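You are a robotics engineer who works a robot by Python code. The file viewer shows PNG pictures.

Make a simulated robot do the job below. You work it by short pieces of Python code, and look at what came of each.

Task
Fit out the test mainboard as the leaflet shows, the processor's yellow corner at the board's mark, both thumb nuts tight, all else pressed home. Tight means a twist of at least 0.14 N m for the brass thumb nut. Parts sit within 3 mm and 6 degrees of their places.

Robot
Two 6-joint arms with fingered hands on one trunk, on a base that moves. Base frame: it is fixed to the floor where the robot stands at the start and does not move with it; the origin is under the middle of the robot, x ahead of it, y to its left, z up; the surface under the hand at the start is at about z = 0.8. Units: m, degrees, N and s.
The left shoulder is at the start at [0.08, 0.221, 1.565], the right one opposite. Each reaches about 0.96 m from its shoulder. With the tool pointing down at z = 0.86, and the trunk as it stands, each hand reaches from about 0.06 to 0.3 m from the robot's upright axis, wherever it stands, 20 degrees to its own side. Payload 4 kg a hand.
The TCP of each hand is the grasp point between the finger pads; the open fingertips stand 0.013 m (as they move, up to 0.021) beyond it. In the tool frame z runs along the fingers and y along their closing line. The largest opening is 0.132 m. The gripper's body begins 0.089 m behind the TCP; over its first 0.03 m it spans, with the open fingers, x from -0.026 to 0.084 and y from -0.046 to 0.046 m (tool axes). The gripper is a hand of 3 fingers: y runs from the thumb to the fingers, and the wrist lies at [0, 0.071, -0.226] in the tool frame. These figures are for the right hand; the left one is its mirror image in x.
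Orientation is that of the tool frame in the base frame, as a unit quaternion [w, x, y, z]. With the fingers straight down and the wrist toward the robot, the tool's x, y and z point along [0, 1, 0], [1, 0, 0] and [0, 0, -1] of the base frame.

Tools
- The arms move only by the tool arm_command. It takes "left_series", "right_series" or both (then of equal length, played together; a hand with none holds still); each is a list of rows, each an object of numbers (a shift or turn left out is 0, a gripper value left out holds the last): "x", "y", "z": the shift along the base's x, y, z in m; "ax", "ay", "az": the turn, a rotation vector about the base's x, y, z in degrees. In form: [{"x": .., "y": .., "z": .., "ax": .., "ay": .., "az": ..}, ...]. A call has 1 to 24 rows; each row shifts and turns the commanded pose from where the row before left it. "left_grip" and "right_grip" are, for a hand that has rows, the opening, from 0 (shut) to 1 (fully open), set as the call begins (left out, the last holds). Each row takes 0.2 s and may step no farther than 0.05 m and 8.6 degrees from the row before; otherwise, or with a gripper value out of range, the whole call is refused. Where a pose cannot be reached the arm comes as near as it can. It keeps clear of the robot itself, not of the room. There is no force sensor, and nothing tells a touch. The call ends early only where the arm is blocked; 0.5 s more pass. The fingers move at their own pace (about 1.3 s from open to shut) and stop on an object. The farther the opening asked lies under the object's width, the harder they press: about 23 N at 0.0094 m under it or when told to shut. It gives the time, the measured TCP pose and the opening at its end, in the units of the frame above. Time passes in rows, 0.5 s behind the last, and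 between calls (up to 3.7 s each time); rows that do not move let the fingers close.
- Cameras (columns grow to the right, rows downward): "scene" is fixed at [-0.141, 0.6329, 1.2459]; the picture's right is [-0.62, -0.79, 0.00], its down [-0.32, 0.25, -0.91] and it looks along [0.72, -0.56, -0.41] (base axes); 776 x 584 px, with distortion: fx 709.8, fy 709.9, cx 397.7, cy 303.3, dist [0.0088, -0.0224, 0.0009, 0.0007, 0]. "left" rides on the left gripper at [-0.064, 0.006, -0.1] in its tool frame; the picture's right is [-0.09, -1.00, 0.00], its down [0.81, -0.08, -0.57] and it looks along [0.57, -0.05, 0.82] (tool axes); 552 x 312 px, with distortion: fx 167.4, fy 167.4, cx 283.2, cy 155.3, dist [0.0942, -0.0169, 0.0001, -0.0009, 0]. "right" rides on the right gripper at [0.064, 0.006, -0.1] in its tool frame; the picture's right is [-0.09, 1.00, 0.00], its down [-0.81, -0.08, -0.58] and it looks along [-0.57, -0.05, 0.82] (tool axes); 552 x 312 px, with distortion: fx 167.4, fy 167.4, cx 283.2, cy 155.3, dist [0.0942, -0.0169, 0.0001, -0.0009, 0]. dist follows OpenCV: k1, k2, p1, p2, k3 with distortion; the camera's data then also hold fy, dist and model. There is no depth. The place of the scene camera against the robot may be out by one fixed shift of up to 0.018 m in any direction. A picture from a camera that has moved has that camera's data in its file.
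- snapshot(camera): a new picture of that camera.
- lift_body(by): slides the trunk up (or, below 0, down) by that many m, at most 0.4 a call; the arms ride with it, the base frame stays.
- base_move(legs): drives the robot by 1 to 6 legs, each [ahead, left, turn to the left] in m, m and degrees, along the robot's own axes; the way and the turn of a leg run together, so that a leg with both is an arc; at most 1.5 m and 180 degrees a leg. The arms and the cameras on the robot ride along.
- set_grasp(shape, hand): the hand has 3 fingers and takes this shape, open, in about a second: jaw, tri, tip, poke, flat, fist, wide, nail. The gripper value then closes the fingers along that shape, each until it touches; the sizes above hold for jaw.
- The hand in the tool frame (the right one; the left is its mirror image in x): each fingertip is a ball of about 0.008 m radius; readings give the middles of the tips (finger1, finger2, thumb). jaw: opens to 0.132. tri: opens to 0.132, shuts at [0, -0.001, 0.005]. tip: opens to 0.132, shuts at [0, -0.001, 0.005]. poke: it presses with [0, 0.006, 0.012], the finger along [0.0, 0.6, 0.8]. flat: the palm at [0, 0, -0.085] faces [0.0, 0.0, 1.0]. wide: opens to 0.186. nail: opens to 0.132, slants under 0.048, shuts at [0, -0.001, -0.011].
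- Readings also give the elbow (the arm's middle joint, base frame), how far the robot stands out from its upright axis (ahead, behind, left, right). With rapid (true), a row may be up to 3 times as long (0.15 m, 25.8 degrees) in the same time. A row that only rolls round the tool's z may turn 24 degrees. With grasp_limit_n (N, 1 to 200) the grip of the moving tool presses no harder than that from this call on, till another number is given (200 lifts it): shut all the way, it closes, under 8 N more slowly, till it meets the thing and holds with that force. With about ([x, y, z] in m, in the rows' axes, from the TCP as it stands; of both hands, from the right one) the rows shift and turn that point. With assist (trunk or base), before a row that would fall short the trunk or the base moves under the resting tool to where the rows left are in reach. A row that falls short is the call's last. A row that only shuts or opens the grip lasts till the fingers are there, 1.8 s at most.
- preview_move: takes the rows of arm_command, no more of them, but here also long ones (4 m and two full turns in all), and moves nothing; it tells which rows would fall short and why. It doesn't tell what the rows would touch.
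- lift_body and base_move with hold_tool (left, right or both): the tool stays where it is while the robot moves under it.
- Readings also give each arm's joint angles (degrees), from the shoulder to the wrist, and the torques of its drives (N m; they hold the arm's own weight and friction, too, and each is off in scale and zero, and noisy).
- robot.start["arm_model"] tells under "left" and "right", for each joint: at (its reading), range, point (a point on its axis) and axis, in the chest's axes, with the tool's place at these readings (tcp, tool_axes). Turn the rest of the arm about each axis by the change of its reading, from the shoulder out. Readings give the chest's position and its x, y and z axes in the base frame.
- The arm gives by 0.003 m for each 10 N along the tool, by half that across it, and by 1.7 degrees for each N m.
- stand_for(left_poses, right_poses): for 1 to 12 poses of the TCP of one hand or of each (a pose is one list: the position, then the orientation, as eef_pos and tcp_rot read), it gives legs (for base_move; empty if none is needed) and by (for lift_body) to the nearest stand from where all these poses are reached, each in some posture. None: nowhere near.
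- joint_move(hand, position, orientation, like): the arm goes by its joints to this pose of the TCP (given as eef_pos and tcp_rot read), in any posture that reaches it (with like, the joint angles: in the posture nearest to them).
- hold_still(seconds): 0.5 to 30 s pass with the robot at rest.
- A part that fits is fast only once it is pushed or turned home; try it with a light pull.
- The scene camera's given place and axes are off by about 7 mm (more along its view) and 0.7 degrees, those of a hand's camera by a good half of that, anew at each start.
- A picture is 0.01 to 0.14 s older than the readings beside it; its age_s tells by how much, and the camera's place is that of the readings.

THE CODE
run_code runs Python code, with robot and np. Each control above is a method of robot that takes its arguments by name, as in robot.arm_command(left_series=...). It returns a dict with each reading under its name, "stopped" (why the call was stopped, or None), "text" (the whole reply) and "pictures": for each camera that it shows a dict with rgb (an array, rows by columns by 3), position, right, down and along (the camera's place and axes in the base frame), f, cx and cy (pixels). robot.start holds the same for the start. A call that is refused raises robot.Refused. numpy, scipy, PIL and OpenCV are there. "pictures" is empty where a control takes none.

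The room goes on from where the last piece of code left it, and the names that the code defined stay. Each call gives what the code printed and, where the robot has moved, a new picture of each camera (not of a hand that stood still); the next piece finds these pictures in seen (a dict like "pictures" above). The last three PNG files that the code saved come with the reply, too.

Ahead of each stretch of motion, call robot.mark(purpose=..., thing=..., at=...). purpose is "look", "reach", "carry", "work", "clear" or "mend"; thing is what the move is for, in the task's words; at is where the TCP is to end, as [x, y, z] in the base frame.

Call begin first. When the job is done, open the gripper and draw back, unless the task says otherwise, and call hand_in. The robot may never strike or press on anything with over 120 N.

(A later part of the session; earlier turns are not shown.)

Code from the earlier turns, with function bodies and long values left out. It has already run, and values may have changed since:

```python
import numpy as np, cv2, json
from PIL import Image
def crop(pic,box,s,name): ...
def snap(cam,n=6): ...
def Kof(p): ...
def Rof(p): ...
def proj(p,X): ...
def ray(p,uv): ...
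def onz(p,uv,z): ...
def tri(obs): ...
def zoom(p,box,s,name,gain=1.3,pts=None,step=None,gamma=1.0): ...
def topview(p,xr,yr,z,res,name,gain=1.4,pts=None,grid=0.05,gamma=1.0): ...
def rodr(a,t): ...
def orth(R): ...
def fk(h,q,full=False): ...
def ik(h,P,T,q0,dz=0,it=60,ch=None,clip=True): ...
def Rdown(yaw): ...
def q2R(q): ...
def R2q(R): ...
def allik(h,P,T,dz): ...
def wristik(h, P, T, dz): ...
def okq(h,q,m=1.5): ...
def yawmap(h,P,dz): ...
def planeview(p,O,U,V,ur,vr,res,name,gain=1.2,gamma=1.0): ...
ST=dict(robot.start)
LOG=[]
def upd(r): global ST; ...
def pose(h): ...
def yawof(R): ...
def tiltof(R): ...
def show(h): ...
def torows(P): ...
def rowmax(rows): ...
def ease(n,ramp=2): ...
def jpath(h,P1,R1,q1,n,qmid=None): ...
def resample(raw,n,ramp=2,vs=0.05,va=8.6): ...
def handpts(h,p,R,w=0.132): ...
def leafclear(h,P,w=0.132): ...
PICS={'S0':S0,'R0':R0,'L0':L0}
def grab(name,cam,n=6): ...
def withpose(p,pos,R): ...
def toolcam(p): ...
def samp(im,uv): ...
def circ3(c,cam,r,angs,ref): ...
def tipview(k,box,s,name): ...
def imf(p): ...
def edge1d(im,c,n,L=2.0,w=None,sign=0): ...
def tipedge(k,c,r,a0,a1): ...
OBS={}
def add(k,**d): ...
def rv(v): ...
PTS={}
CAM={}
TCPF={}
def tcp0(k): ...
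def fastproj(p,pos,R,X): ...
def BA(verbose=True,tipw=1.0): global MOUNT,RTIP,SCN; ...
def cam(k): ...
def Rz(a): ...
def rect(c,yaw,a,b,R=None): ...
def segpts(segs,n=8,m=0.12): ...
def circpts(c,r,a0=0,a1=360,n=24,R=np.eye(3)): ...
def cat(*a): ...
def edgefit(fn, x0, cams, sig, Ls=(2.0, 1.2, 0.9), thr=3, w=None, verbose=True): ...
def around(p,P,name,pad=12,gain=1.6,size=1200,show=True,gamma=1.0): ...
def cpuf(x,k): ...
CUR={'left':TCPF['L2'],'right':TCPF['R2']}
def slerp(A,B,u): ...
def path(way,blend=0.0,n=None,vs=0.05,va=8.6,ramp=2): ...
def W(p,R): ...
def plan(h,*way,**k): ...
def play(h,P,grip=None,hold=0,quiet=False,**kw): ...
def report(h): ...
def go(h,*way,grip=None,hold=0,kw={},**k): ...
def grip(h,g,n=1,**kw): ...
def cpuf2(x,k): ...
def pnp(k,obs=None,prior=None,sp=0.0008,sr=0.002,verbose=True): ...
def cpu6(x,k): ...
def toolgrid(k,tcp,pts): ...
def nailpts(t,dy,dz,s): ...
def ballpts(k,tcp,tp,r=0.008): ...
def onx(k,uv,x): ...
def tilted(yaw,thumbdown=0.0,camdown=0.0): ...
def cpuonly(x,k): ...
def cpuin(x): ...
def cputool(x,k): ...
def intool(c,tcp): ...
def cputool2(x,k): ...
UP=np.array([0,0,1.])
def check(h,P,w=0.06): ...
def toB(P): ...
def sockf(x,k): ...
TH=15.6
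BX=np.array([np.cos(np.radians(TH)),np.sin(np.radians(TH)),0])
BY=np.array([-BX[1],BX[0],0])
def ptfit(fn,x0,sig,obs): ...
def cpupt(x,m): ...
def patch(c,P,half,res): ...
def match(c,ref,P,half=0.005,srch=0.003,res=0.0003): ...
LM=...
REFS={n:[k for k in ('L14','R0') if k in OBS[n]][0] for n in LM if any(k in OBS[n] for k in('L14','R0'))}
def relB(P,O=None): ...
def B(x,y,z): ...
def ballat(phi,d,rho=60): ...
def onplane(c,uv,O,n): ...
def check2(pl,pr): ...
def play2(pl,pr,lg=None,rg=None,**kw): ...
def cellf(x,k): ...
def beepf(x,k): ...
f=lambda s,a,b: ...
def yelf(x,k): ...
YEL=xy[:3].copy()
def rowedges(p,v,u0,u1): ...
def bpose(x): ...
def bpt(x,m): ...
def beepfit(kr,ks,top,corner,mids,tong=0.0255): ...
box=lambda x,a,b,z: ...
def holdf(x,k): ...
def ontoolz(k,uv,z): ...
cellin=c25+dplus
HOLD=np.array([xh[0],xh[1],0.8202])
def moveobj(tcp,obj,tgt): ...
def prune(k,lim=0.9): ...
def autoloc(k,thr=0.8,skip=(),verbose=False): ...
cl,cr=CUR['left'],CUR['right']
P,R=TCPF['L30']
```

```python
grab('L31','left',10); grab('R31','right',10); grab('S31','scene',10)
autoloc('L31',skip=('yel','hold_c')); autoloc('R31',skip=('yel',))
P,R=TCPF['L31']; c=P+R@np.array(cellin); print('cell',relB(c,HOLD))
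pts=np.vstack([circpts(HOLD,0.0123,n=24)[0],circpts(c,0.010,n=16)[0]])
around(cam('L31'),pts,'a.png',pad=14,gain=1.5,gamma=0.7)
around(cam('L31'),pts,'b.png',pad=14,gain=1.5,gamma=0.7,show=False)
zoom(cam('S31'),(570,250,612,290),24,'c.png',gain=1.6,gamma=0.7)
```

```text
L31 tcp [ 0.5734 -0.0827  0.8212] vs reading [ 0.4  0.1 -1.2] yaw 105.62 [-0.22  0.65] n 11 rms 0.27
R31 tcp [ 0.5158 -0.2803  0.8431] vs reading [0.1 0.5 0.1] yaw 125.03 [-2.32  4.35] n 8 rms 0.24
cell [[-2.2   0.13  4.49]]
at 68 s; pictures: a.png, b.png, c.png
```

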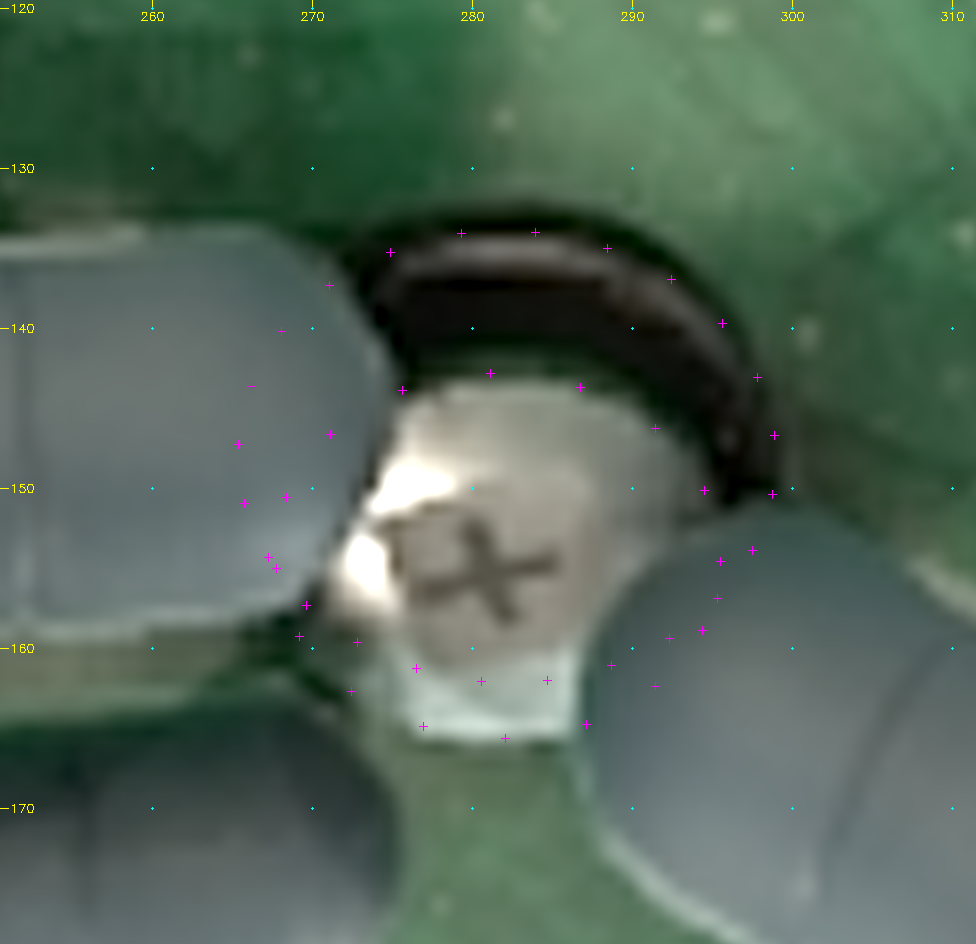

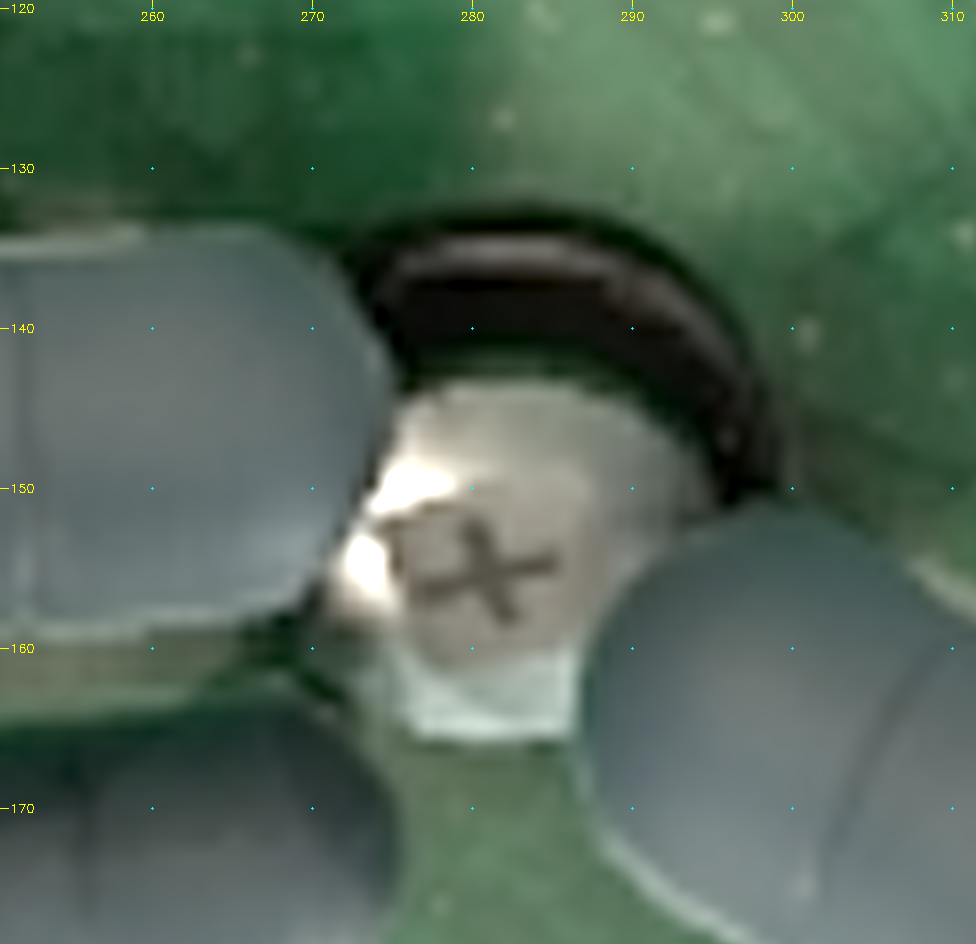

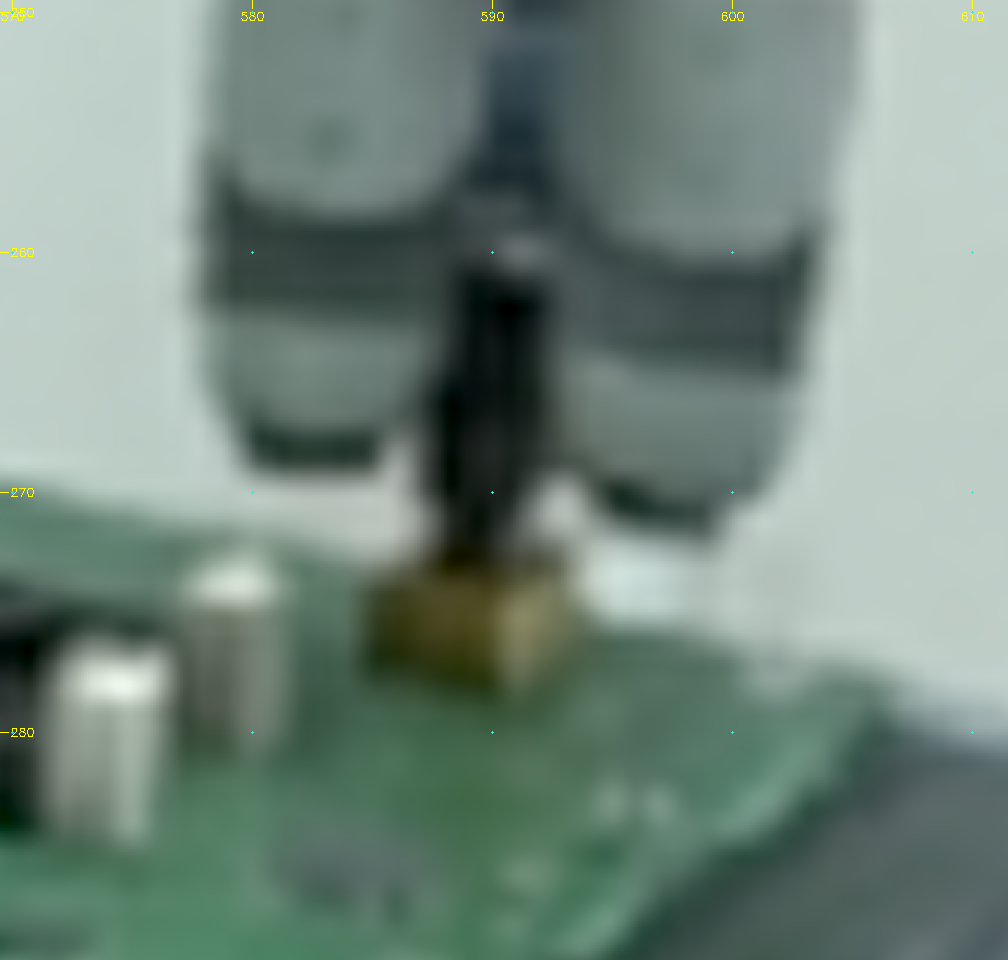

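```python
robot.mark(purpose='work',thing='beeper into its header',at=(CUR['right'][0]-[0,0,0.0045]).tolist())
go('right',W(CUR['right'][0]-[0,0,0.0045],CUR['right'][1]),n=2)
robot.mark(purpose='carry',thing='coin cell to its holder',at=(CUR['left'][0]+0.0017*BX).tolist())
go('left',W(CUR['left'][0]+0.0017*BX-[0,0,0.0003],CUR['left'][1]),n=1)
grab('L32','left',10); grab('R32','right',10); grab('S32','scene',10)
autoloc('L32',skip=('yel','hold_c')); autoloc('R32',skip=('yel',))
P,R=TCPF['L32']; c=P+R@np.array(cellin); print('cell',relB(c,HOLD))
pts=np.vstack([circpts(HOLD,0.0123,n=24)[0],circpts(c,0.010,n=16)[0]])
around(cam('L32'),pts,'a.png',pad=14,gain=1.5,gamma=0.7,size=800)
zoom(cam('R32'),(260,110,320,170),14,'b.png',gain=1.6,gamma=0.7)
zoom(cam('S32'),(570,250,612,290),24,'c.png',gain=1.6,gamma=0.7)
print(ST['right_joint torques'])
```

```text
right t=68.8 p=[ 0.5164 -0.2794  0.8415] err(mm)=[0.8 1.  4.3] yaw=124.98 tilt=[-2.39  4.53] w=0.0032 q=[2.6, 3.3, 0.0, 94.7, -27.6, -76.1, -125.9] stop=None
   > right joints allow a turn about the tool's z of: [70.0, -40.0]
left t=69.3 p=[ 0.5741 -0.0829  0.8212] err(mm)=[-0.2 -1.2 -0.4] yaw=105.52 tilt=[0.02 0.7 ] w=0.0081 q=[-26.6, 24.9, 0.0, 61.0, 32.2, -61.2, 122.5] stop=None
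   > left joints allow a turn about the tool's z of: [60.0, -30.0]
L32 tcp [ 0.5747 -0.0821  0.8207] vs reading [0.7 0.7 0. ] yaw 105.55 [-0.23  0.66] n 13 rms 0.31
R32 tcp [ 0.5164 -0.28    0.8408] vs reading [-0.4 -0.1 -0.4] yaw 124.90 [-2.18  4.28] n 9 rms 0.30
cell [[-0.75  0.37  4.  ]]
[0.4, 6.41, 0.19, 2.65, 0.33, -0.07, -0.2]
at 69 s; pictures: scene, a.png, b.png, c.png
```

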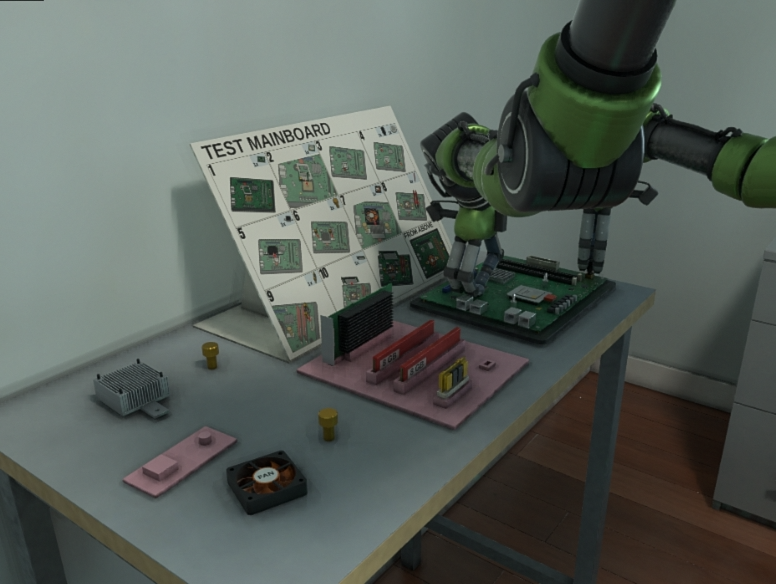

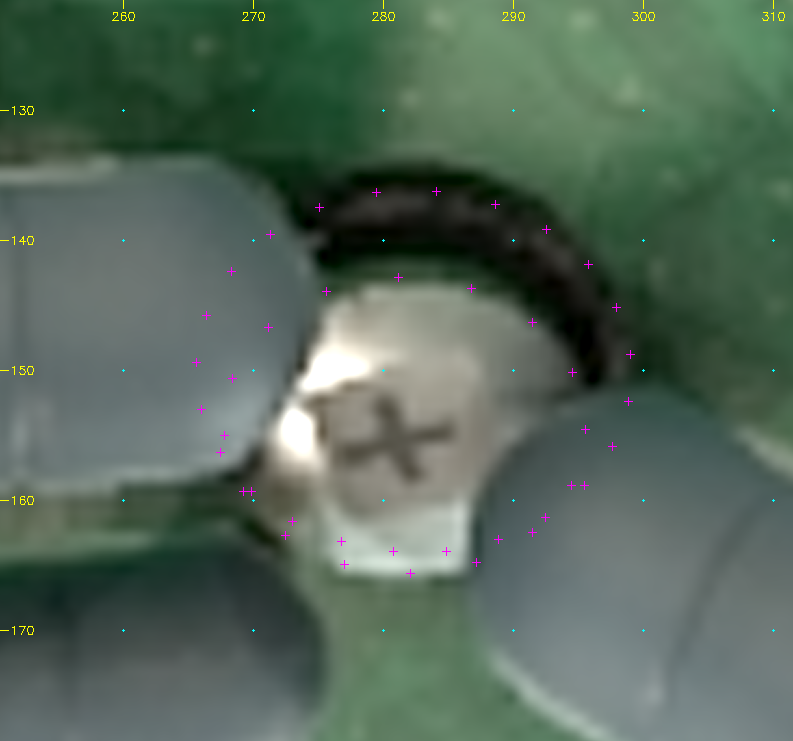

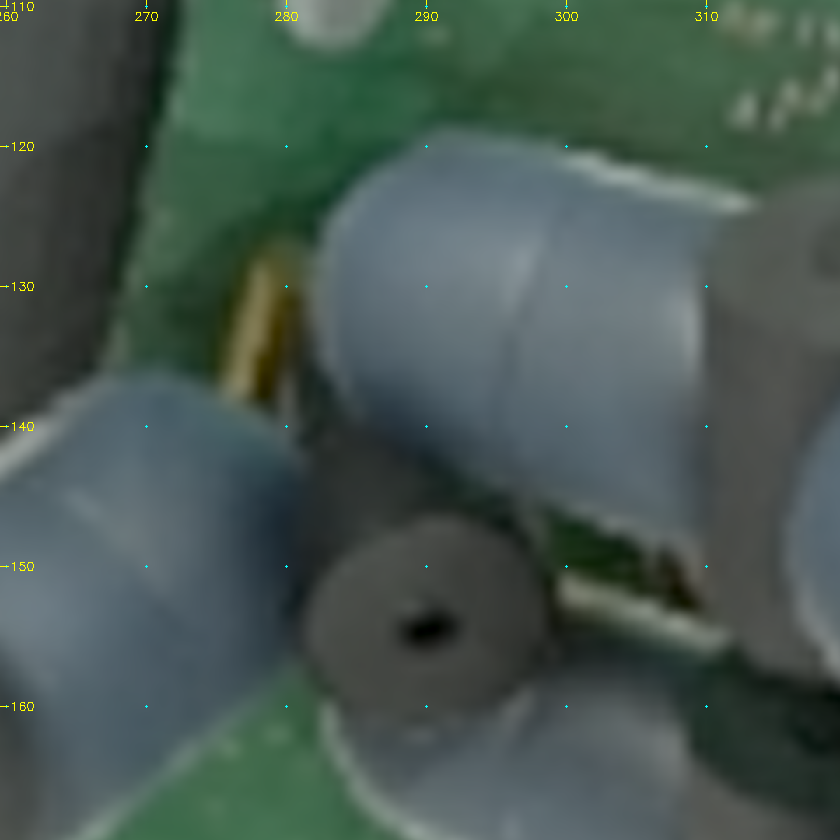

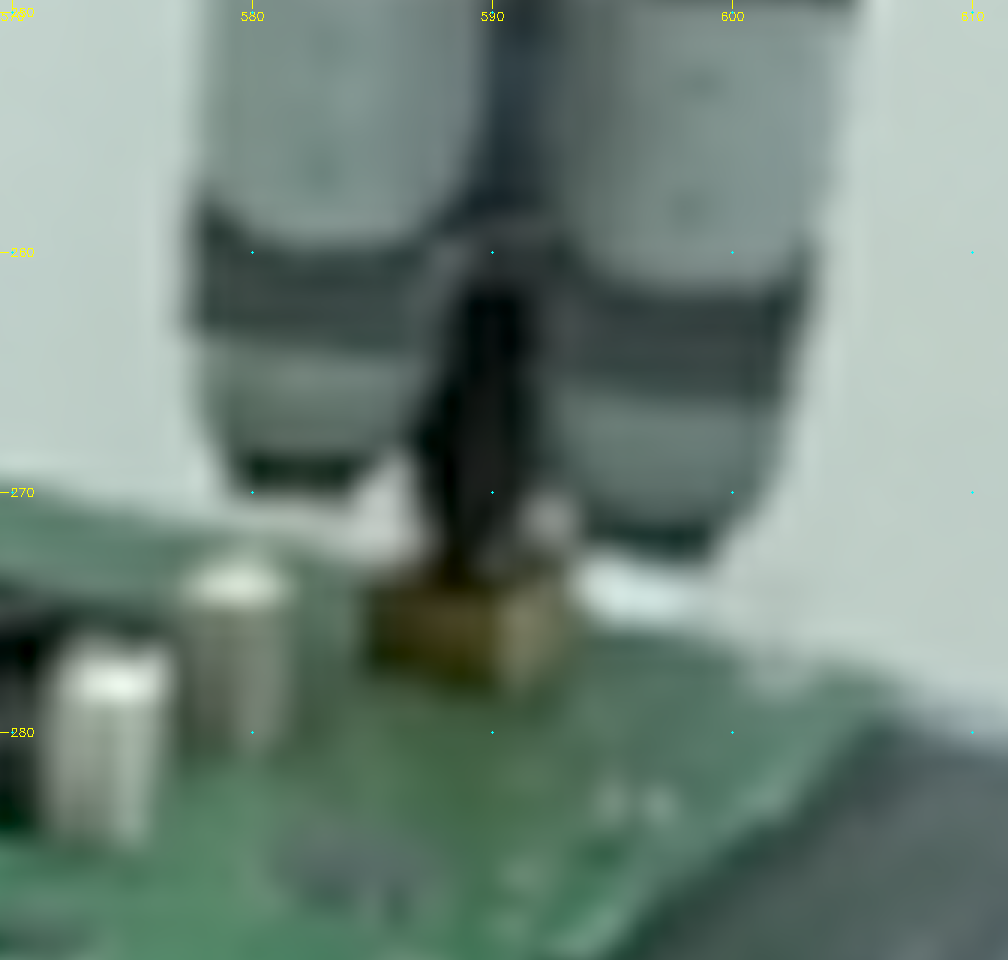

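```python
zoom(cam('R31'),(260,110,320,170),14,'a.png',gain=1.6,gamma=0.7)
for k in ['R27','R28','R29','R31','R32']:
    print(k,TCPF.get(k,[None])[0], PICS[k]['tips'].round(4).tolist())
# dark hole centroid on the beeper top
for k in ['R28','R29','R31','R32']:
    im=PICS[k]['f32'].mean(2); sub=im[148:161,283:297]; 
    j,i=np.unravel_index(np.argmin(cv2.GaussianBlur(sub,(3,3),0.7)),sub.shape); u0,v0=283+i,148+j
    w=np.clip(np.median(im[v0-3:v0+4,u0-4:u0+5])-im[v0-2:v0+3,u0-3:u0+4],0,None)**2
    V,U=np.mgrid[v0-2:v0+3,u0-3:u0+4]; uv=((U*w).sum()/w.sum(),(V*w).sum()/w.sum())
    print(k,np.round(uv,2))
    c=cam(k); d=ray(c,uv)[0]
    for z in (0.840,0.842,0.844,0.846): print('   ',z,relB(onz(c,uv,z),YEL))
for l in LOG[-6:]: print(l['time'],l['right_joint torques'],l['left_joint torques'])
zoom(cam('S23'),(465,345,510,385),20,'b.png',gain=1.6,gamma=0.7)
```

```text
R27 None [[0.0124, 0.0091, 0.0054], [-0.0113, 0.0085, 0.0043], [0.0001, -0.0086, 0.0047]]
R28 [ 0.5168 -0.2801  0.8758] [[0.0124, 0.0091, 0.0054], [-0.0113, 0.0085, 0.0043], [-0.0009, -0.0088, 0.0026]]
R29 [ 0.5156 -0.2796  0.8485] [[0.0124, 0.0091, 0.0054], [-0.0113, 0.0085, 0.0043], [-0.0009, -0.0088, 0.0026]]
R31 [ 0.5158 -0.2803  0.8431] [[0.0124, 0.0091, 0.0054], [-0.0123, 0.0083, 0.0045], [-0.0009, -0.0088, 0.0026]]
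R32 [ 0.5164 -0.28    0.8408] [[0.0123, 0.0094, 0.005], [-0.0131, 0.0069, 0.0049], [0.0001, -0.0078, 0.0033]]
R28 [289.09 151.79]
    0.84 [[24.66  9.79 16.14]]
    0.842 [[23.41  9.26 18.14]]
    0.844 [[22.16  8.73 20.14]]
    0.846 [[20.9   8.21 22.14]]
R29 [289.21 151.81]
    0.84 [[ 6.7   3.87 16.14]]
    0.842 [[ 5.45  3.27 18.14]]
    0.844 [[ 4.21  2.67 20.14]]
    0.846 [[ 2.97  2.07 22.14]]
R31 [289.55 152.38]
    0.84 [[ 3.79  1.96 16.14]]
    0.842 [[ 2.53  1.36 18.14]]
    0.844 [[ 1.27  0.75 20.14]]
    0.846 [[ 0.01  0.14 22.14]]
R32 [290.23 154.5 ]
    0.84 [[ 4.66  2.3  16.14]]
    0.842 [[ 3.36  1.67 18.14]]
    0.844 [[ 2.06  1.05 20.14]]
    0.846 [[ 0.76  0.43 22.14]]
59.5 [0.76, 12.7, 0.37, 5.96, -0.42, -0.1, -0.22] [0.71, 6.97, 0.05, 6.12, 0.21, 0.66, 0.3]
65.6 [0.39, 10.43, 0.14, 6.17, -0.46, 0.31, -0.17] [0.99, 13.97, 0.01, 6.39, 0.32, 0.49, 0.22]
67.1 [0.99, 10.35, 0.15, 5.95, -0.37, 0.49, -0.15] [-0.03, 15.14, 0.1, 5.62, 0.33, 0.58, 0.17]
68.1 [-0.16, 8.4, 0.25, 4.74, -0.14, 0.4, -0.18] [0.15, 14.27, 0.17, 6.16, 0.27, 0.57, 0.25]
68.8 [1.28, 6.43, -0.23, 2.62, 0.37, -0.01, -0.21] [0.61, 15.26, 0.5, 5.38, 0.34, 0.6, 0.24]
69.3 [0.4, 6.41, 0.19, 2.65, 0.33, -0.07, -0.2] [0.88, 15.16, 0.27, 5.56, 0.44, 0.63, 0.23]
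at 69 s; pictures: a.png, b.png
```

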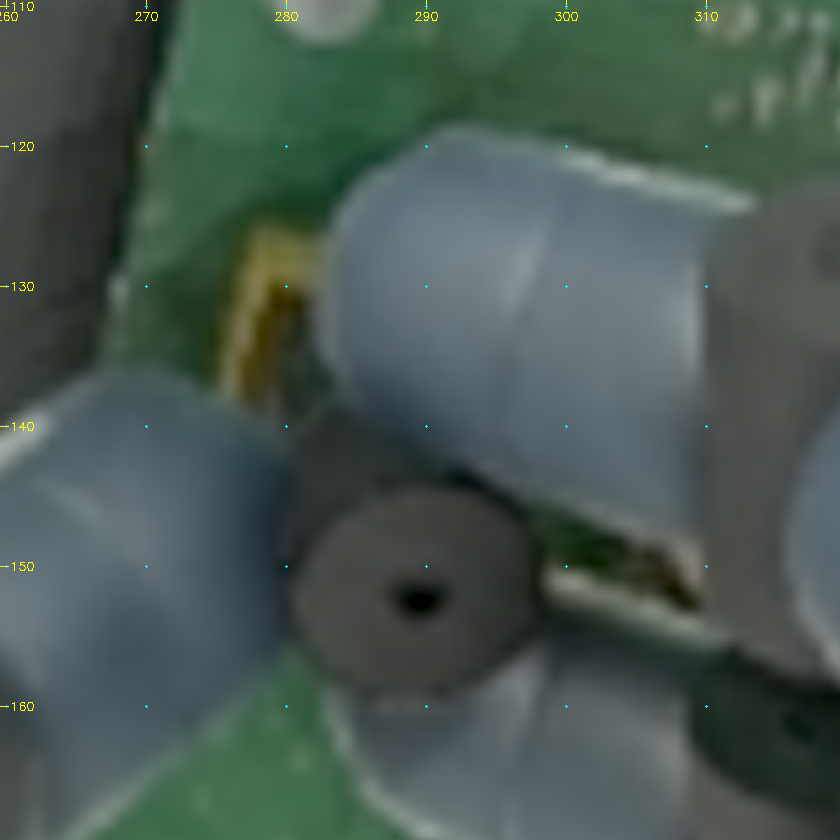

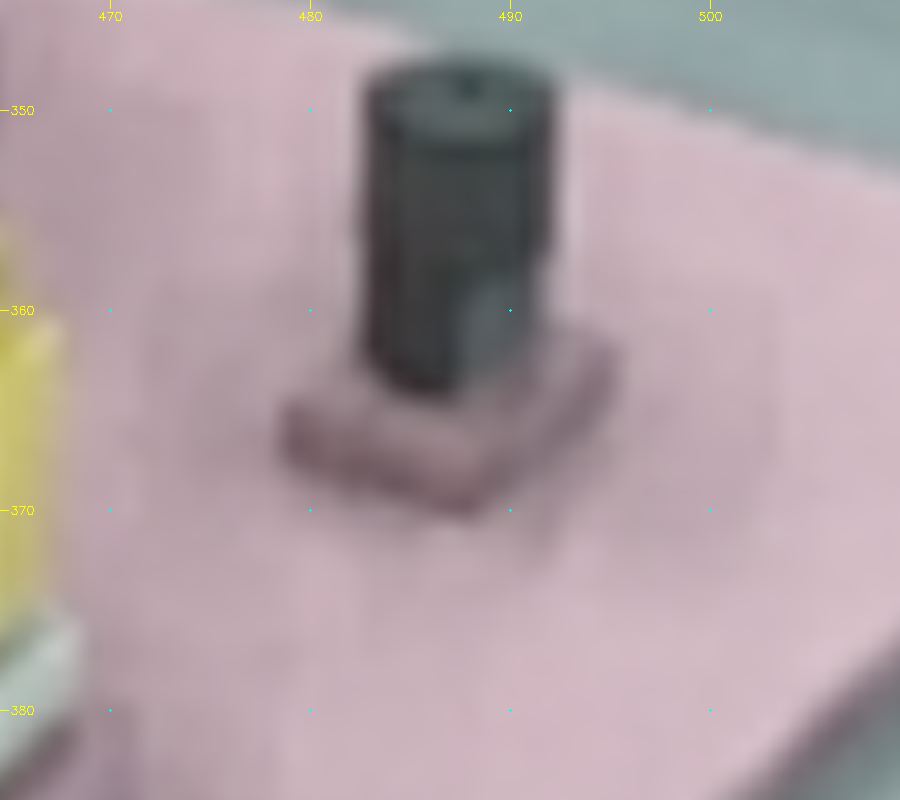

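```python
grab('S33','scene',30); grab('R33','right',30); grab('L33','left',30)
CAM['R33']=withpose(PICS['R33'],CAM['R32']['position'],Rof(CAM['R32'])); TCPF['R33']=TCPF['R32']
CAM['L33']=withpose(PICS['L33'],CAM['L32']['position'],Rof(CAM['L32'])); TCPF['L33']=TCPF['L32']
print(OBS['beep'],PTS['beep'],OBS['yel'])
pts=[YEL+[0,0,z] for z in (0,0.01,0.02,0.024)]+[YEL+sx*0.0045*BX+sy*0.007*BY for sx in(-1,1) for sy in(-1,1)]
zoom(cam('S33'),(575,252,605,282),34,'a.png',gain=1.8,gamma=0.6,pts=proj(cam('S33'),pts))
zoom(cam('R33'),(268,120,304,166),22,'b.png',gain=1.9,gamma=0.6,pts=proj(cam('R33'),pts))
around(cam('L33'),pts,'c.png',pad=14,gain=1.8,gamma=0.6)
```

```text
{'L14': array([ 66. , 145.3]), 'S0': array([487.7, 349.2]), 'R24': array([282.4, 116.5]), 'R25': array([286.7, 153. ])} [0.4132 0.051  0.8296] {'S0': array([589.3, 272.7]), 'R0': array([217.5, 145.4]), 'R2': array([282.7, 148.6]), 'L14': array([390.2, 158.1]), 'L15': array([430.4406, 196.9457]), 'L16': array([430.4938, 198.5041]), 'L19': array([383.9018, 161.3586]), 'L22': array([438.7968, 182.3799]), 'R28': array([284.9, 119. ])}
at 69 s; pictures: a.png, b.png, c.png
```

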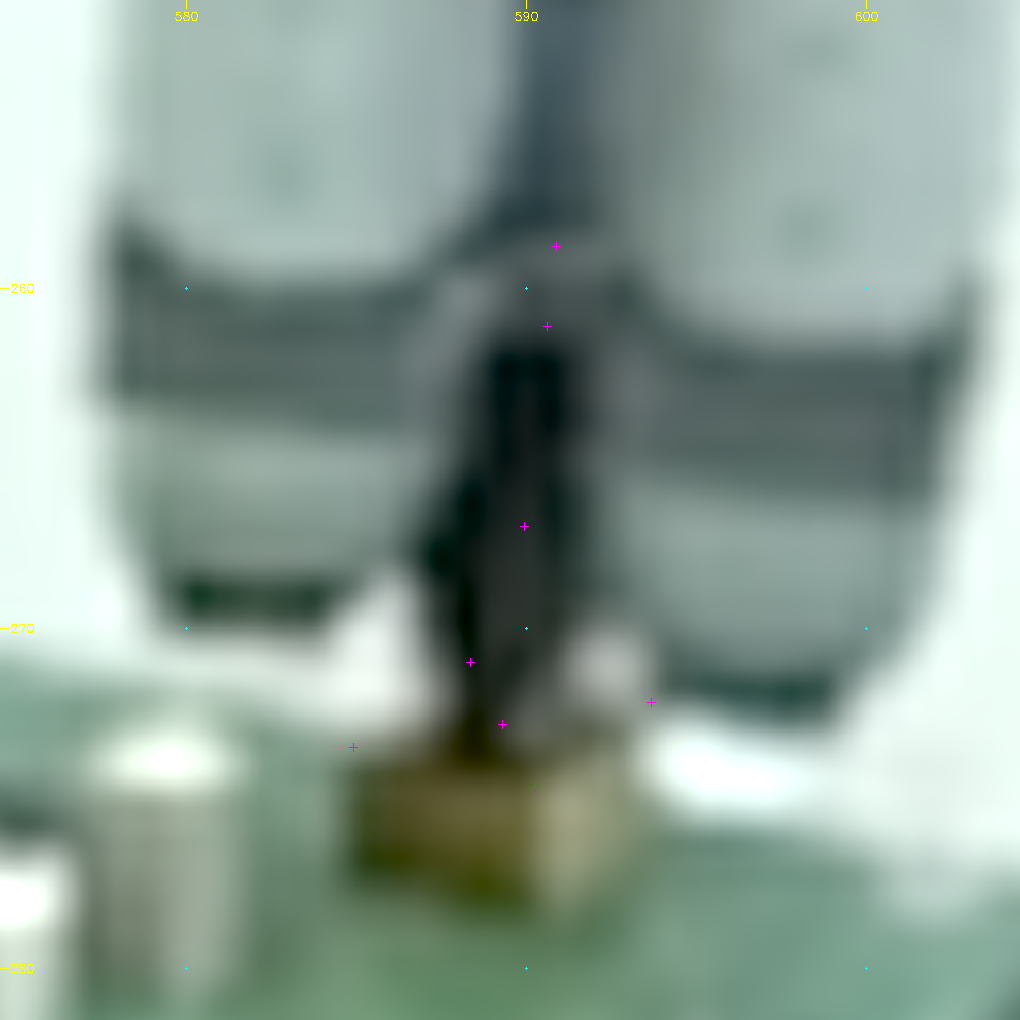

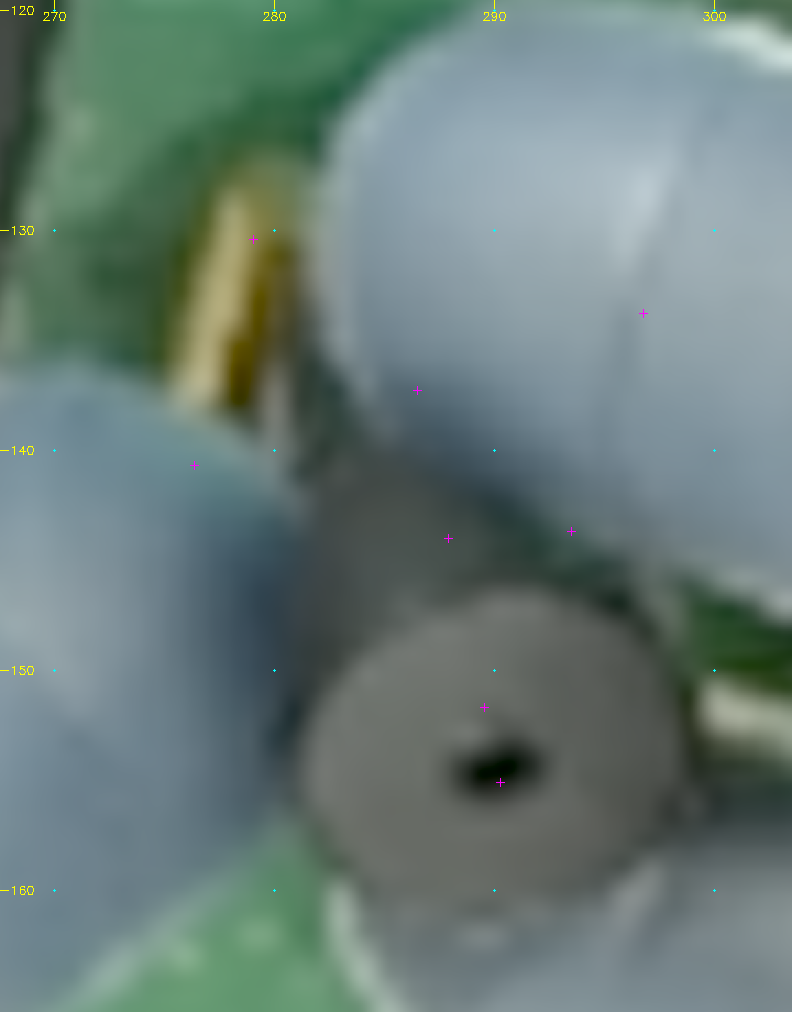

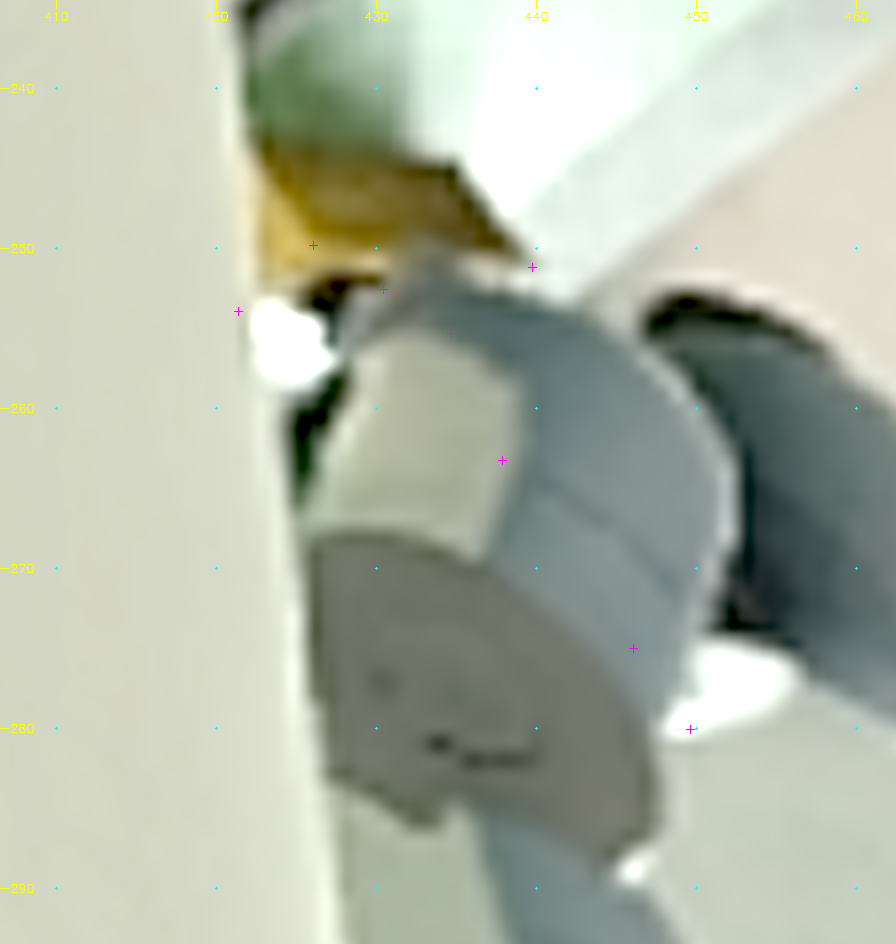

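```python
tgt=CUR['left'][0]+0.0008*BX-0.0003*BY-[0,0,0.0014]
robot.mark(purpose='carry',thing='coin cell into its holder',at=tgt.tolist())
go('left',W(tgt,CUR['left'][1]),n=1)
grab('L34','left',16)
autoloc('L34',skip=('yel','hold_c'))
P,R=TCPF['L34']; c=P+R@np.array(cellin); print('cell',relB(c,HOLD))
pts=np.vstack([circpts(HOLD,0.0123,n=24)[0],circpts(c,0.010,n=16)[0]])
around(cam('L34'),pts,'a.png',pad=14,gain=1.5,gamma=0.7,size=800)
around(cam('L28'),circpts(HOLD,0.0123,n=24)[0],'b.png',pad=10,gain=1.8,gamma=0.6,size=800)
print(ST['left_joint torques'])
```

```text
left t=69.9 p=[ 0.5757 -0.0828  0.8203] err(mm)=[ 0.6 -1.   0.1] yaw=105.52 tilt=[0.02 0.7 ] w=0.0081 q=[-26.6, 25.1, 0.0, 60.5, 32.3, -61.0, 122.4] stop=None
   > left joints allow a turn about the tool's z of: [60.0, -30.0]
L34 tcp [ 0.5761 -0.0826  0.8197] vs reading [ 0.3  0.3 -0.1] yaw 105.61 [-0.15  0.62] n 13 rms 0.26
cell [[ 0.44 -0.43  3.07]]
[0.57, 15.08, 0.45, 5.68, 0.39, 0.55, 0.18]
at 70 s; pictures: scene, a.png, b.png
```

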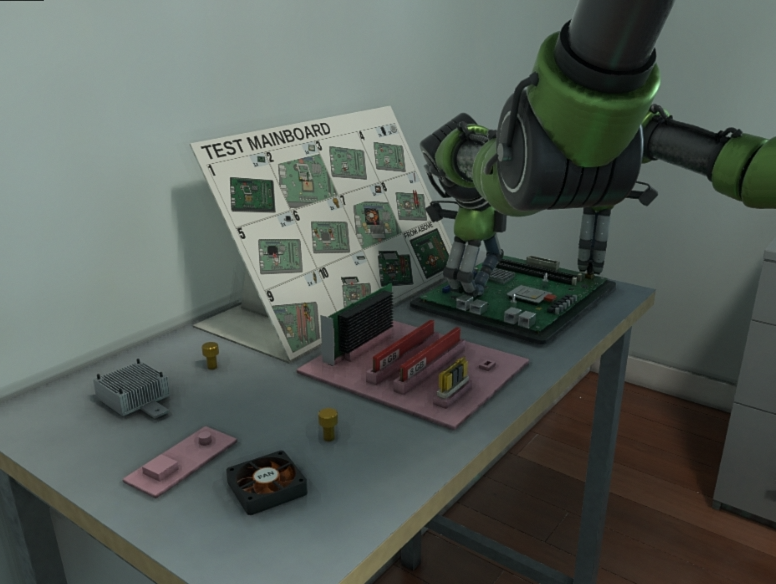

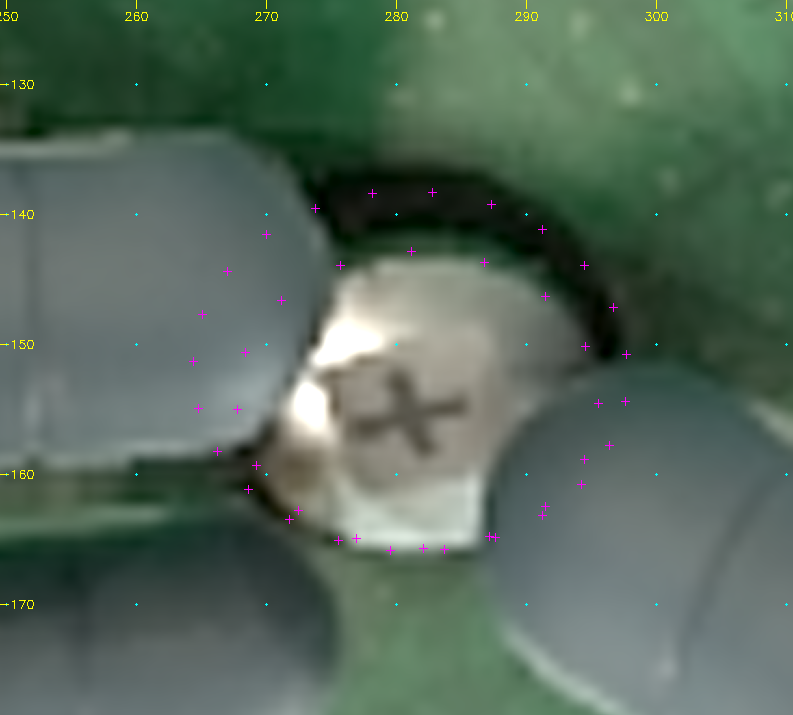

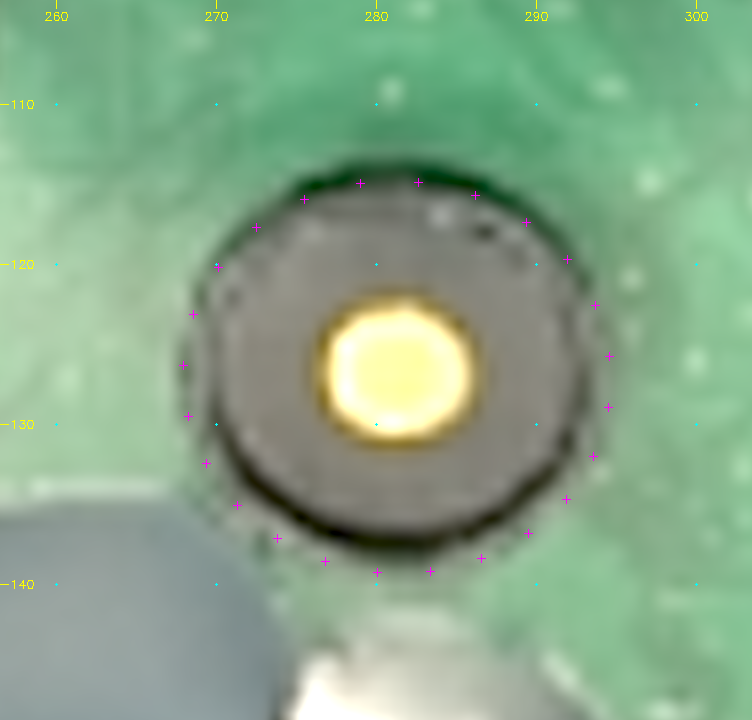

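```python
BTOP=YEL+0.0008*BX+0.0004*BY+[0,0,0.0218]
pr0,Rr0=CUR['right']; Rr1=Rdown(125)
thumbR=np.array([0,-0.018,0.004])
pr1=BTOP+[0,0,0.008+0.004]-Rr1@thumbR
pt,Rt=TCPF['R32']
a=W(pr0+[0,0,0.002],Rr0); b=W(pt+[0,0,0.0005],Rr0)
PR=[CUR['right'],a,b]+path([b,W([pt[0],pt[1],pr1[2]],Rr1),W(pr1,Rr1)],blend=0.008,n=4)[1:]
pl0,Rl0=CUR['left']; off=pl0-TCPF['L34'][0]
pl1=HOLD+off+Rl0[:,1]*0.0135+[0,0,0.008]
PL=[CUR['left']]*2+[W(pl0+[0,0,0.0005],Rl0)]; PL+=path([PL[-1],W([pl0[0],pl0[1],pl1[2]],Rl0),W(pl1,Rl0)],blend=0.004,n=4)[1:]
print(len(PL),len(PR),pl1,pr1)
check2(PL,PR)
robot.mark(purpose='reach',thing='tops of the coin cell and the beeper, to press them',at=pl1.tolist())
play2(PL,PR,lg=0.016/0.132,rg=0.018/0.132)
grab('L35','left',12); grab('R35','right',12); grab('S35','scene',20)
autoloc('L35',skip=('yel','hold_c')); autoloc('R35',skip=('yel',))
print(ST['left_fingertips'],ST['right_fingertips'])
pts=np.vstack([circpts(HOLD,0.0123,n=24)[0],circpts(HOLD+[0,0,0.001],0.010,n=16)[0]])
around(cam('L35'),pts,'a.png',pad=20,gain=1.5,gamma=0.7,size=800)
around(cam('R35'),[YEL,BTOP],'b.png',pad=26,gain=1.8,gamma=0.7,size=900)
zoom(cam('S35'),(570,245,612,287),24,'c.png',gain=1.8,gamma=0.6,pts=proj(cam('S35'),[YEL+[0,0,z] for z in (0,0.01,0.02,0.024)]))
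```

```text
7 7 [ 0.5717 -0.0689  0.8288] [ 0.5038 -0.2613  0.8617]
6 [0.006 0.   ] [0.014 2.929] (np.float64(0.053), np.float64(0.198)) (np.float64(0.175), np.float64(0.338))
hands apart 0.063
every row is in reach
left t=71.7 p=[ 0.5723 -0.0686  0.8293] err(mm)=[0.6 0.3 0.5] yaw=105.52 tilt=[-0.09  0.68] w=0.0158 q=[-25.4, 23.1, 0.0, 65.0, 32.1, -63.8, 122.8] stop=None
   > left joints allow a turn about the tool's z of: [70.0, -30.0]
   > right joints allow a turn about the tool's z of: [60.0, -40.0]
right t=71.7 p=[ 0.5049 -0.2614  0.8606] err(mm)=[ 1.1 -0.1 -1.1] yaw=124.80 tilt=[-0.18  0.18] w=0.0186 q=[-2.7, 0.2, 0.0, 100.7, -33.5, -78.9, -122.1] stop=None
   > left joints allow a turn about the tool's z of: [70.0, -30.0]
   > right joints allow a turn about the tool's z of: [60.0, -40.0]
L35 tcp [ 0.573  -0.069   0.8275] vs reading [ 0.4 -0.3 -0.8] yaw 105.61 [-0.27  0.66] n 15 rms 0.28
R35 tcp [ 0.5042 -0.2609  0.8604] vs reading [ 0.1 -0.1 -0.4] yaw 124.84 [-0.09  0.19] n 9 rms 0.25
[[-0.0123, 0.0155, -0.01], [0.0117, 0.0158, -0.0097], [0.0, -0.0175, -0.0124]] [[0.0123, 0.0167, 0.0052], [-0.0118, 0.0163, 0.0052], [0.0005, -0.0173, 0.0036]]
at 72 s; pictures: scene, right, left, a.png, b.png, c.png
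```

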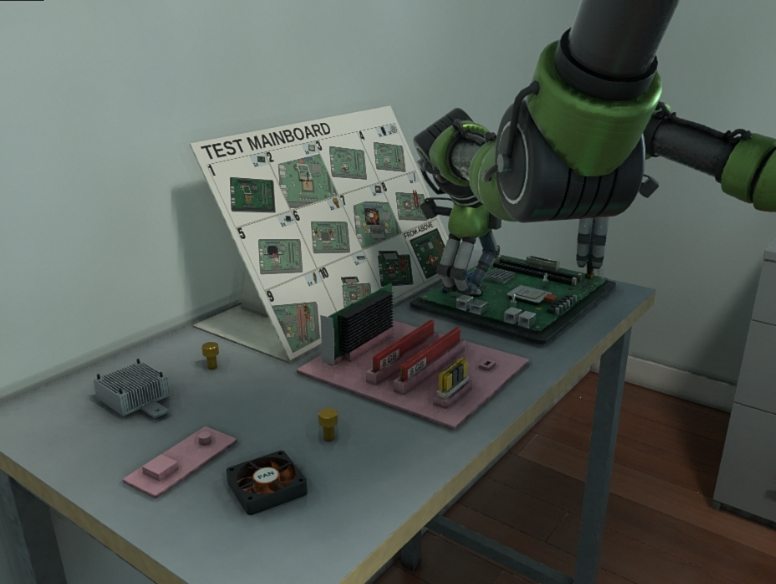

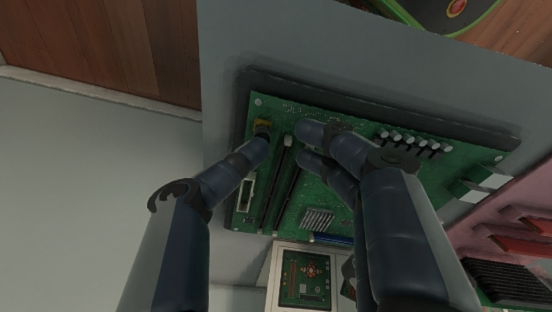

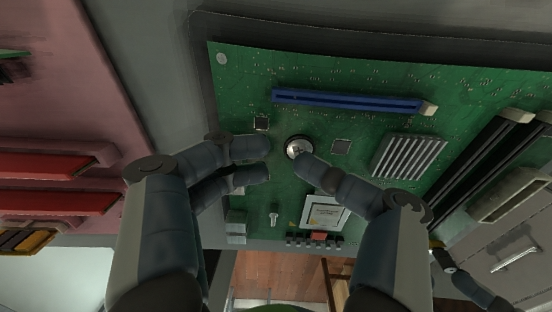

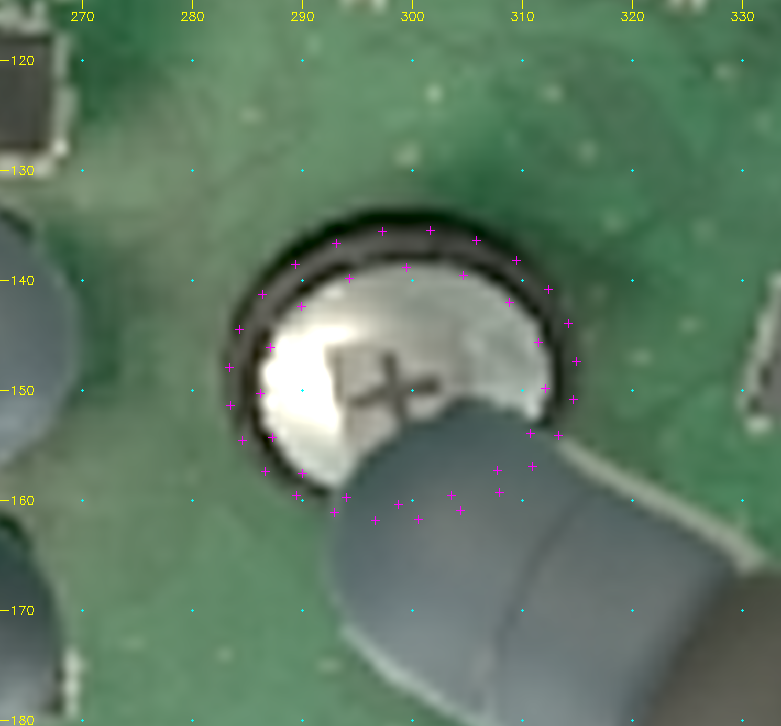

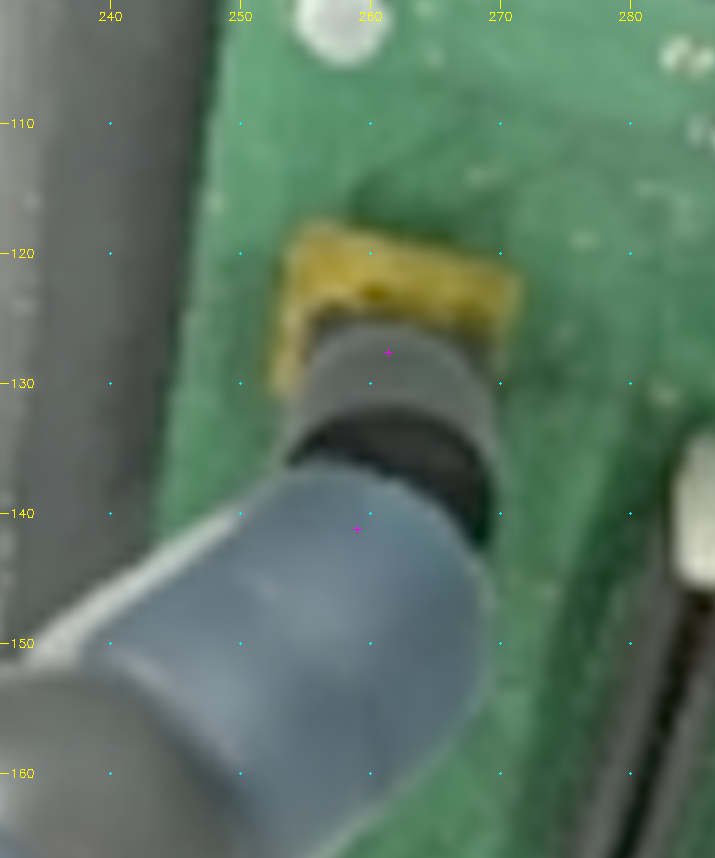

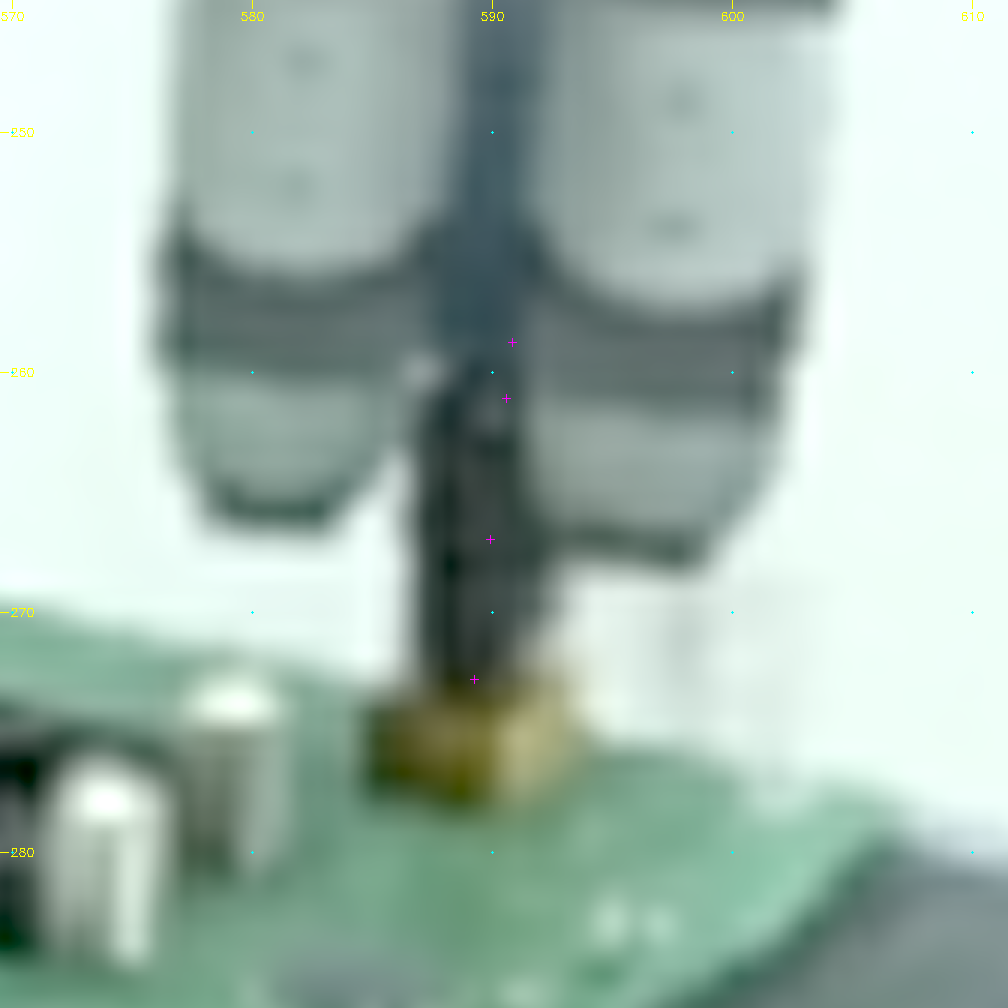

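```python
def fcell(x,k): 
    return circpts(HOLD+x[0]*1e-3*BX+x[1]*1e-3*BY+[0,0,x[2]*1e-3],x[3]*1e-3,TH-75,TH+130,n=30)
xc=edgefit(fcell,[0,0,1,10],{'L35':cam('L35')},[1,1,1,0.3])
def fbeep(x,k): 
    return circpts(YEL+x[0]*1e-3*BX+x[1]*1e-3*BY+[0,0,x[2]*1e-3],0.006,TH+80,TH+235,n=24)
xb=edgefit(fbeep,[0,1.5,21],{'R35':cam('R35')},[1.5,1.5,1.5])
around(cam('R35'),fbeep(xb,0)[0],'b.png',pad=14,gain=1.8,gamma=0.7,size=700)
around(cam('L35'),fcell(xc,0)[0],'a.png',pad=10,gain=1.5,gamma=0.7,size=700)
P,R=TCPF['R35']; print('thumb',relB(P+R@np.array(ST['right_fingertips'][2]),YEL))
P,R=TCPF['L35']; print('thumb',relB(P+R@np.array(ST['left_fingertips'][2]),HOLD))
print(ST['left_joint torques'],ST['right_joint torques'])
```

```text
fit [0.15579, -0.14515, 0.97049, 10.04542] sd [0.52603, 0.14652, 0.81516, 0.09409] rms px 0.12 {'L35': '30/30'}
fit [-1.54194, 2.11937, 21.21784] sd [0.66607, 0.07717, 1.28065] rms px 0.10 {'R35': '24/24'}
thumb [[ 0.48  1.13 32.85]]
thumb [[ 0.47 -3.54 19.5 ]]
[0.63, 14.85, 0.09, 5.79, 0.27, 0.56, 0.27] [0.95, 9.5, 0.09, 5.97, -0.28, 0.54, -0.23]
at 72 s; pictures: b.png, a.png
```

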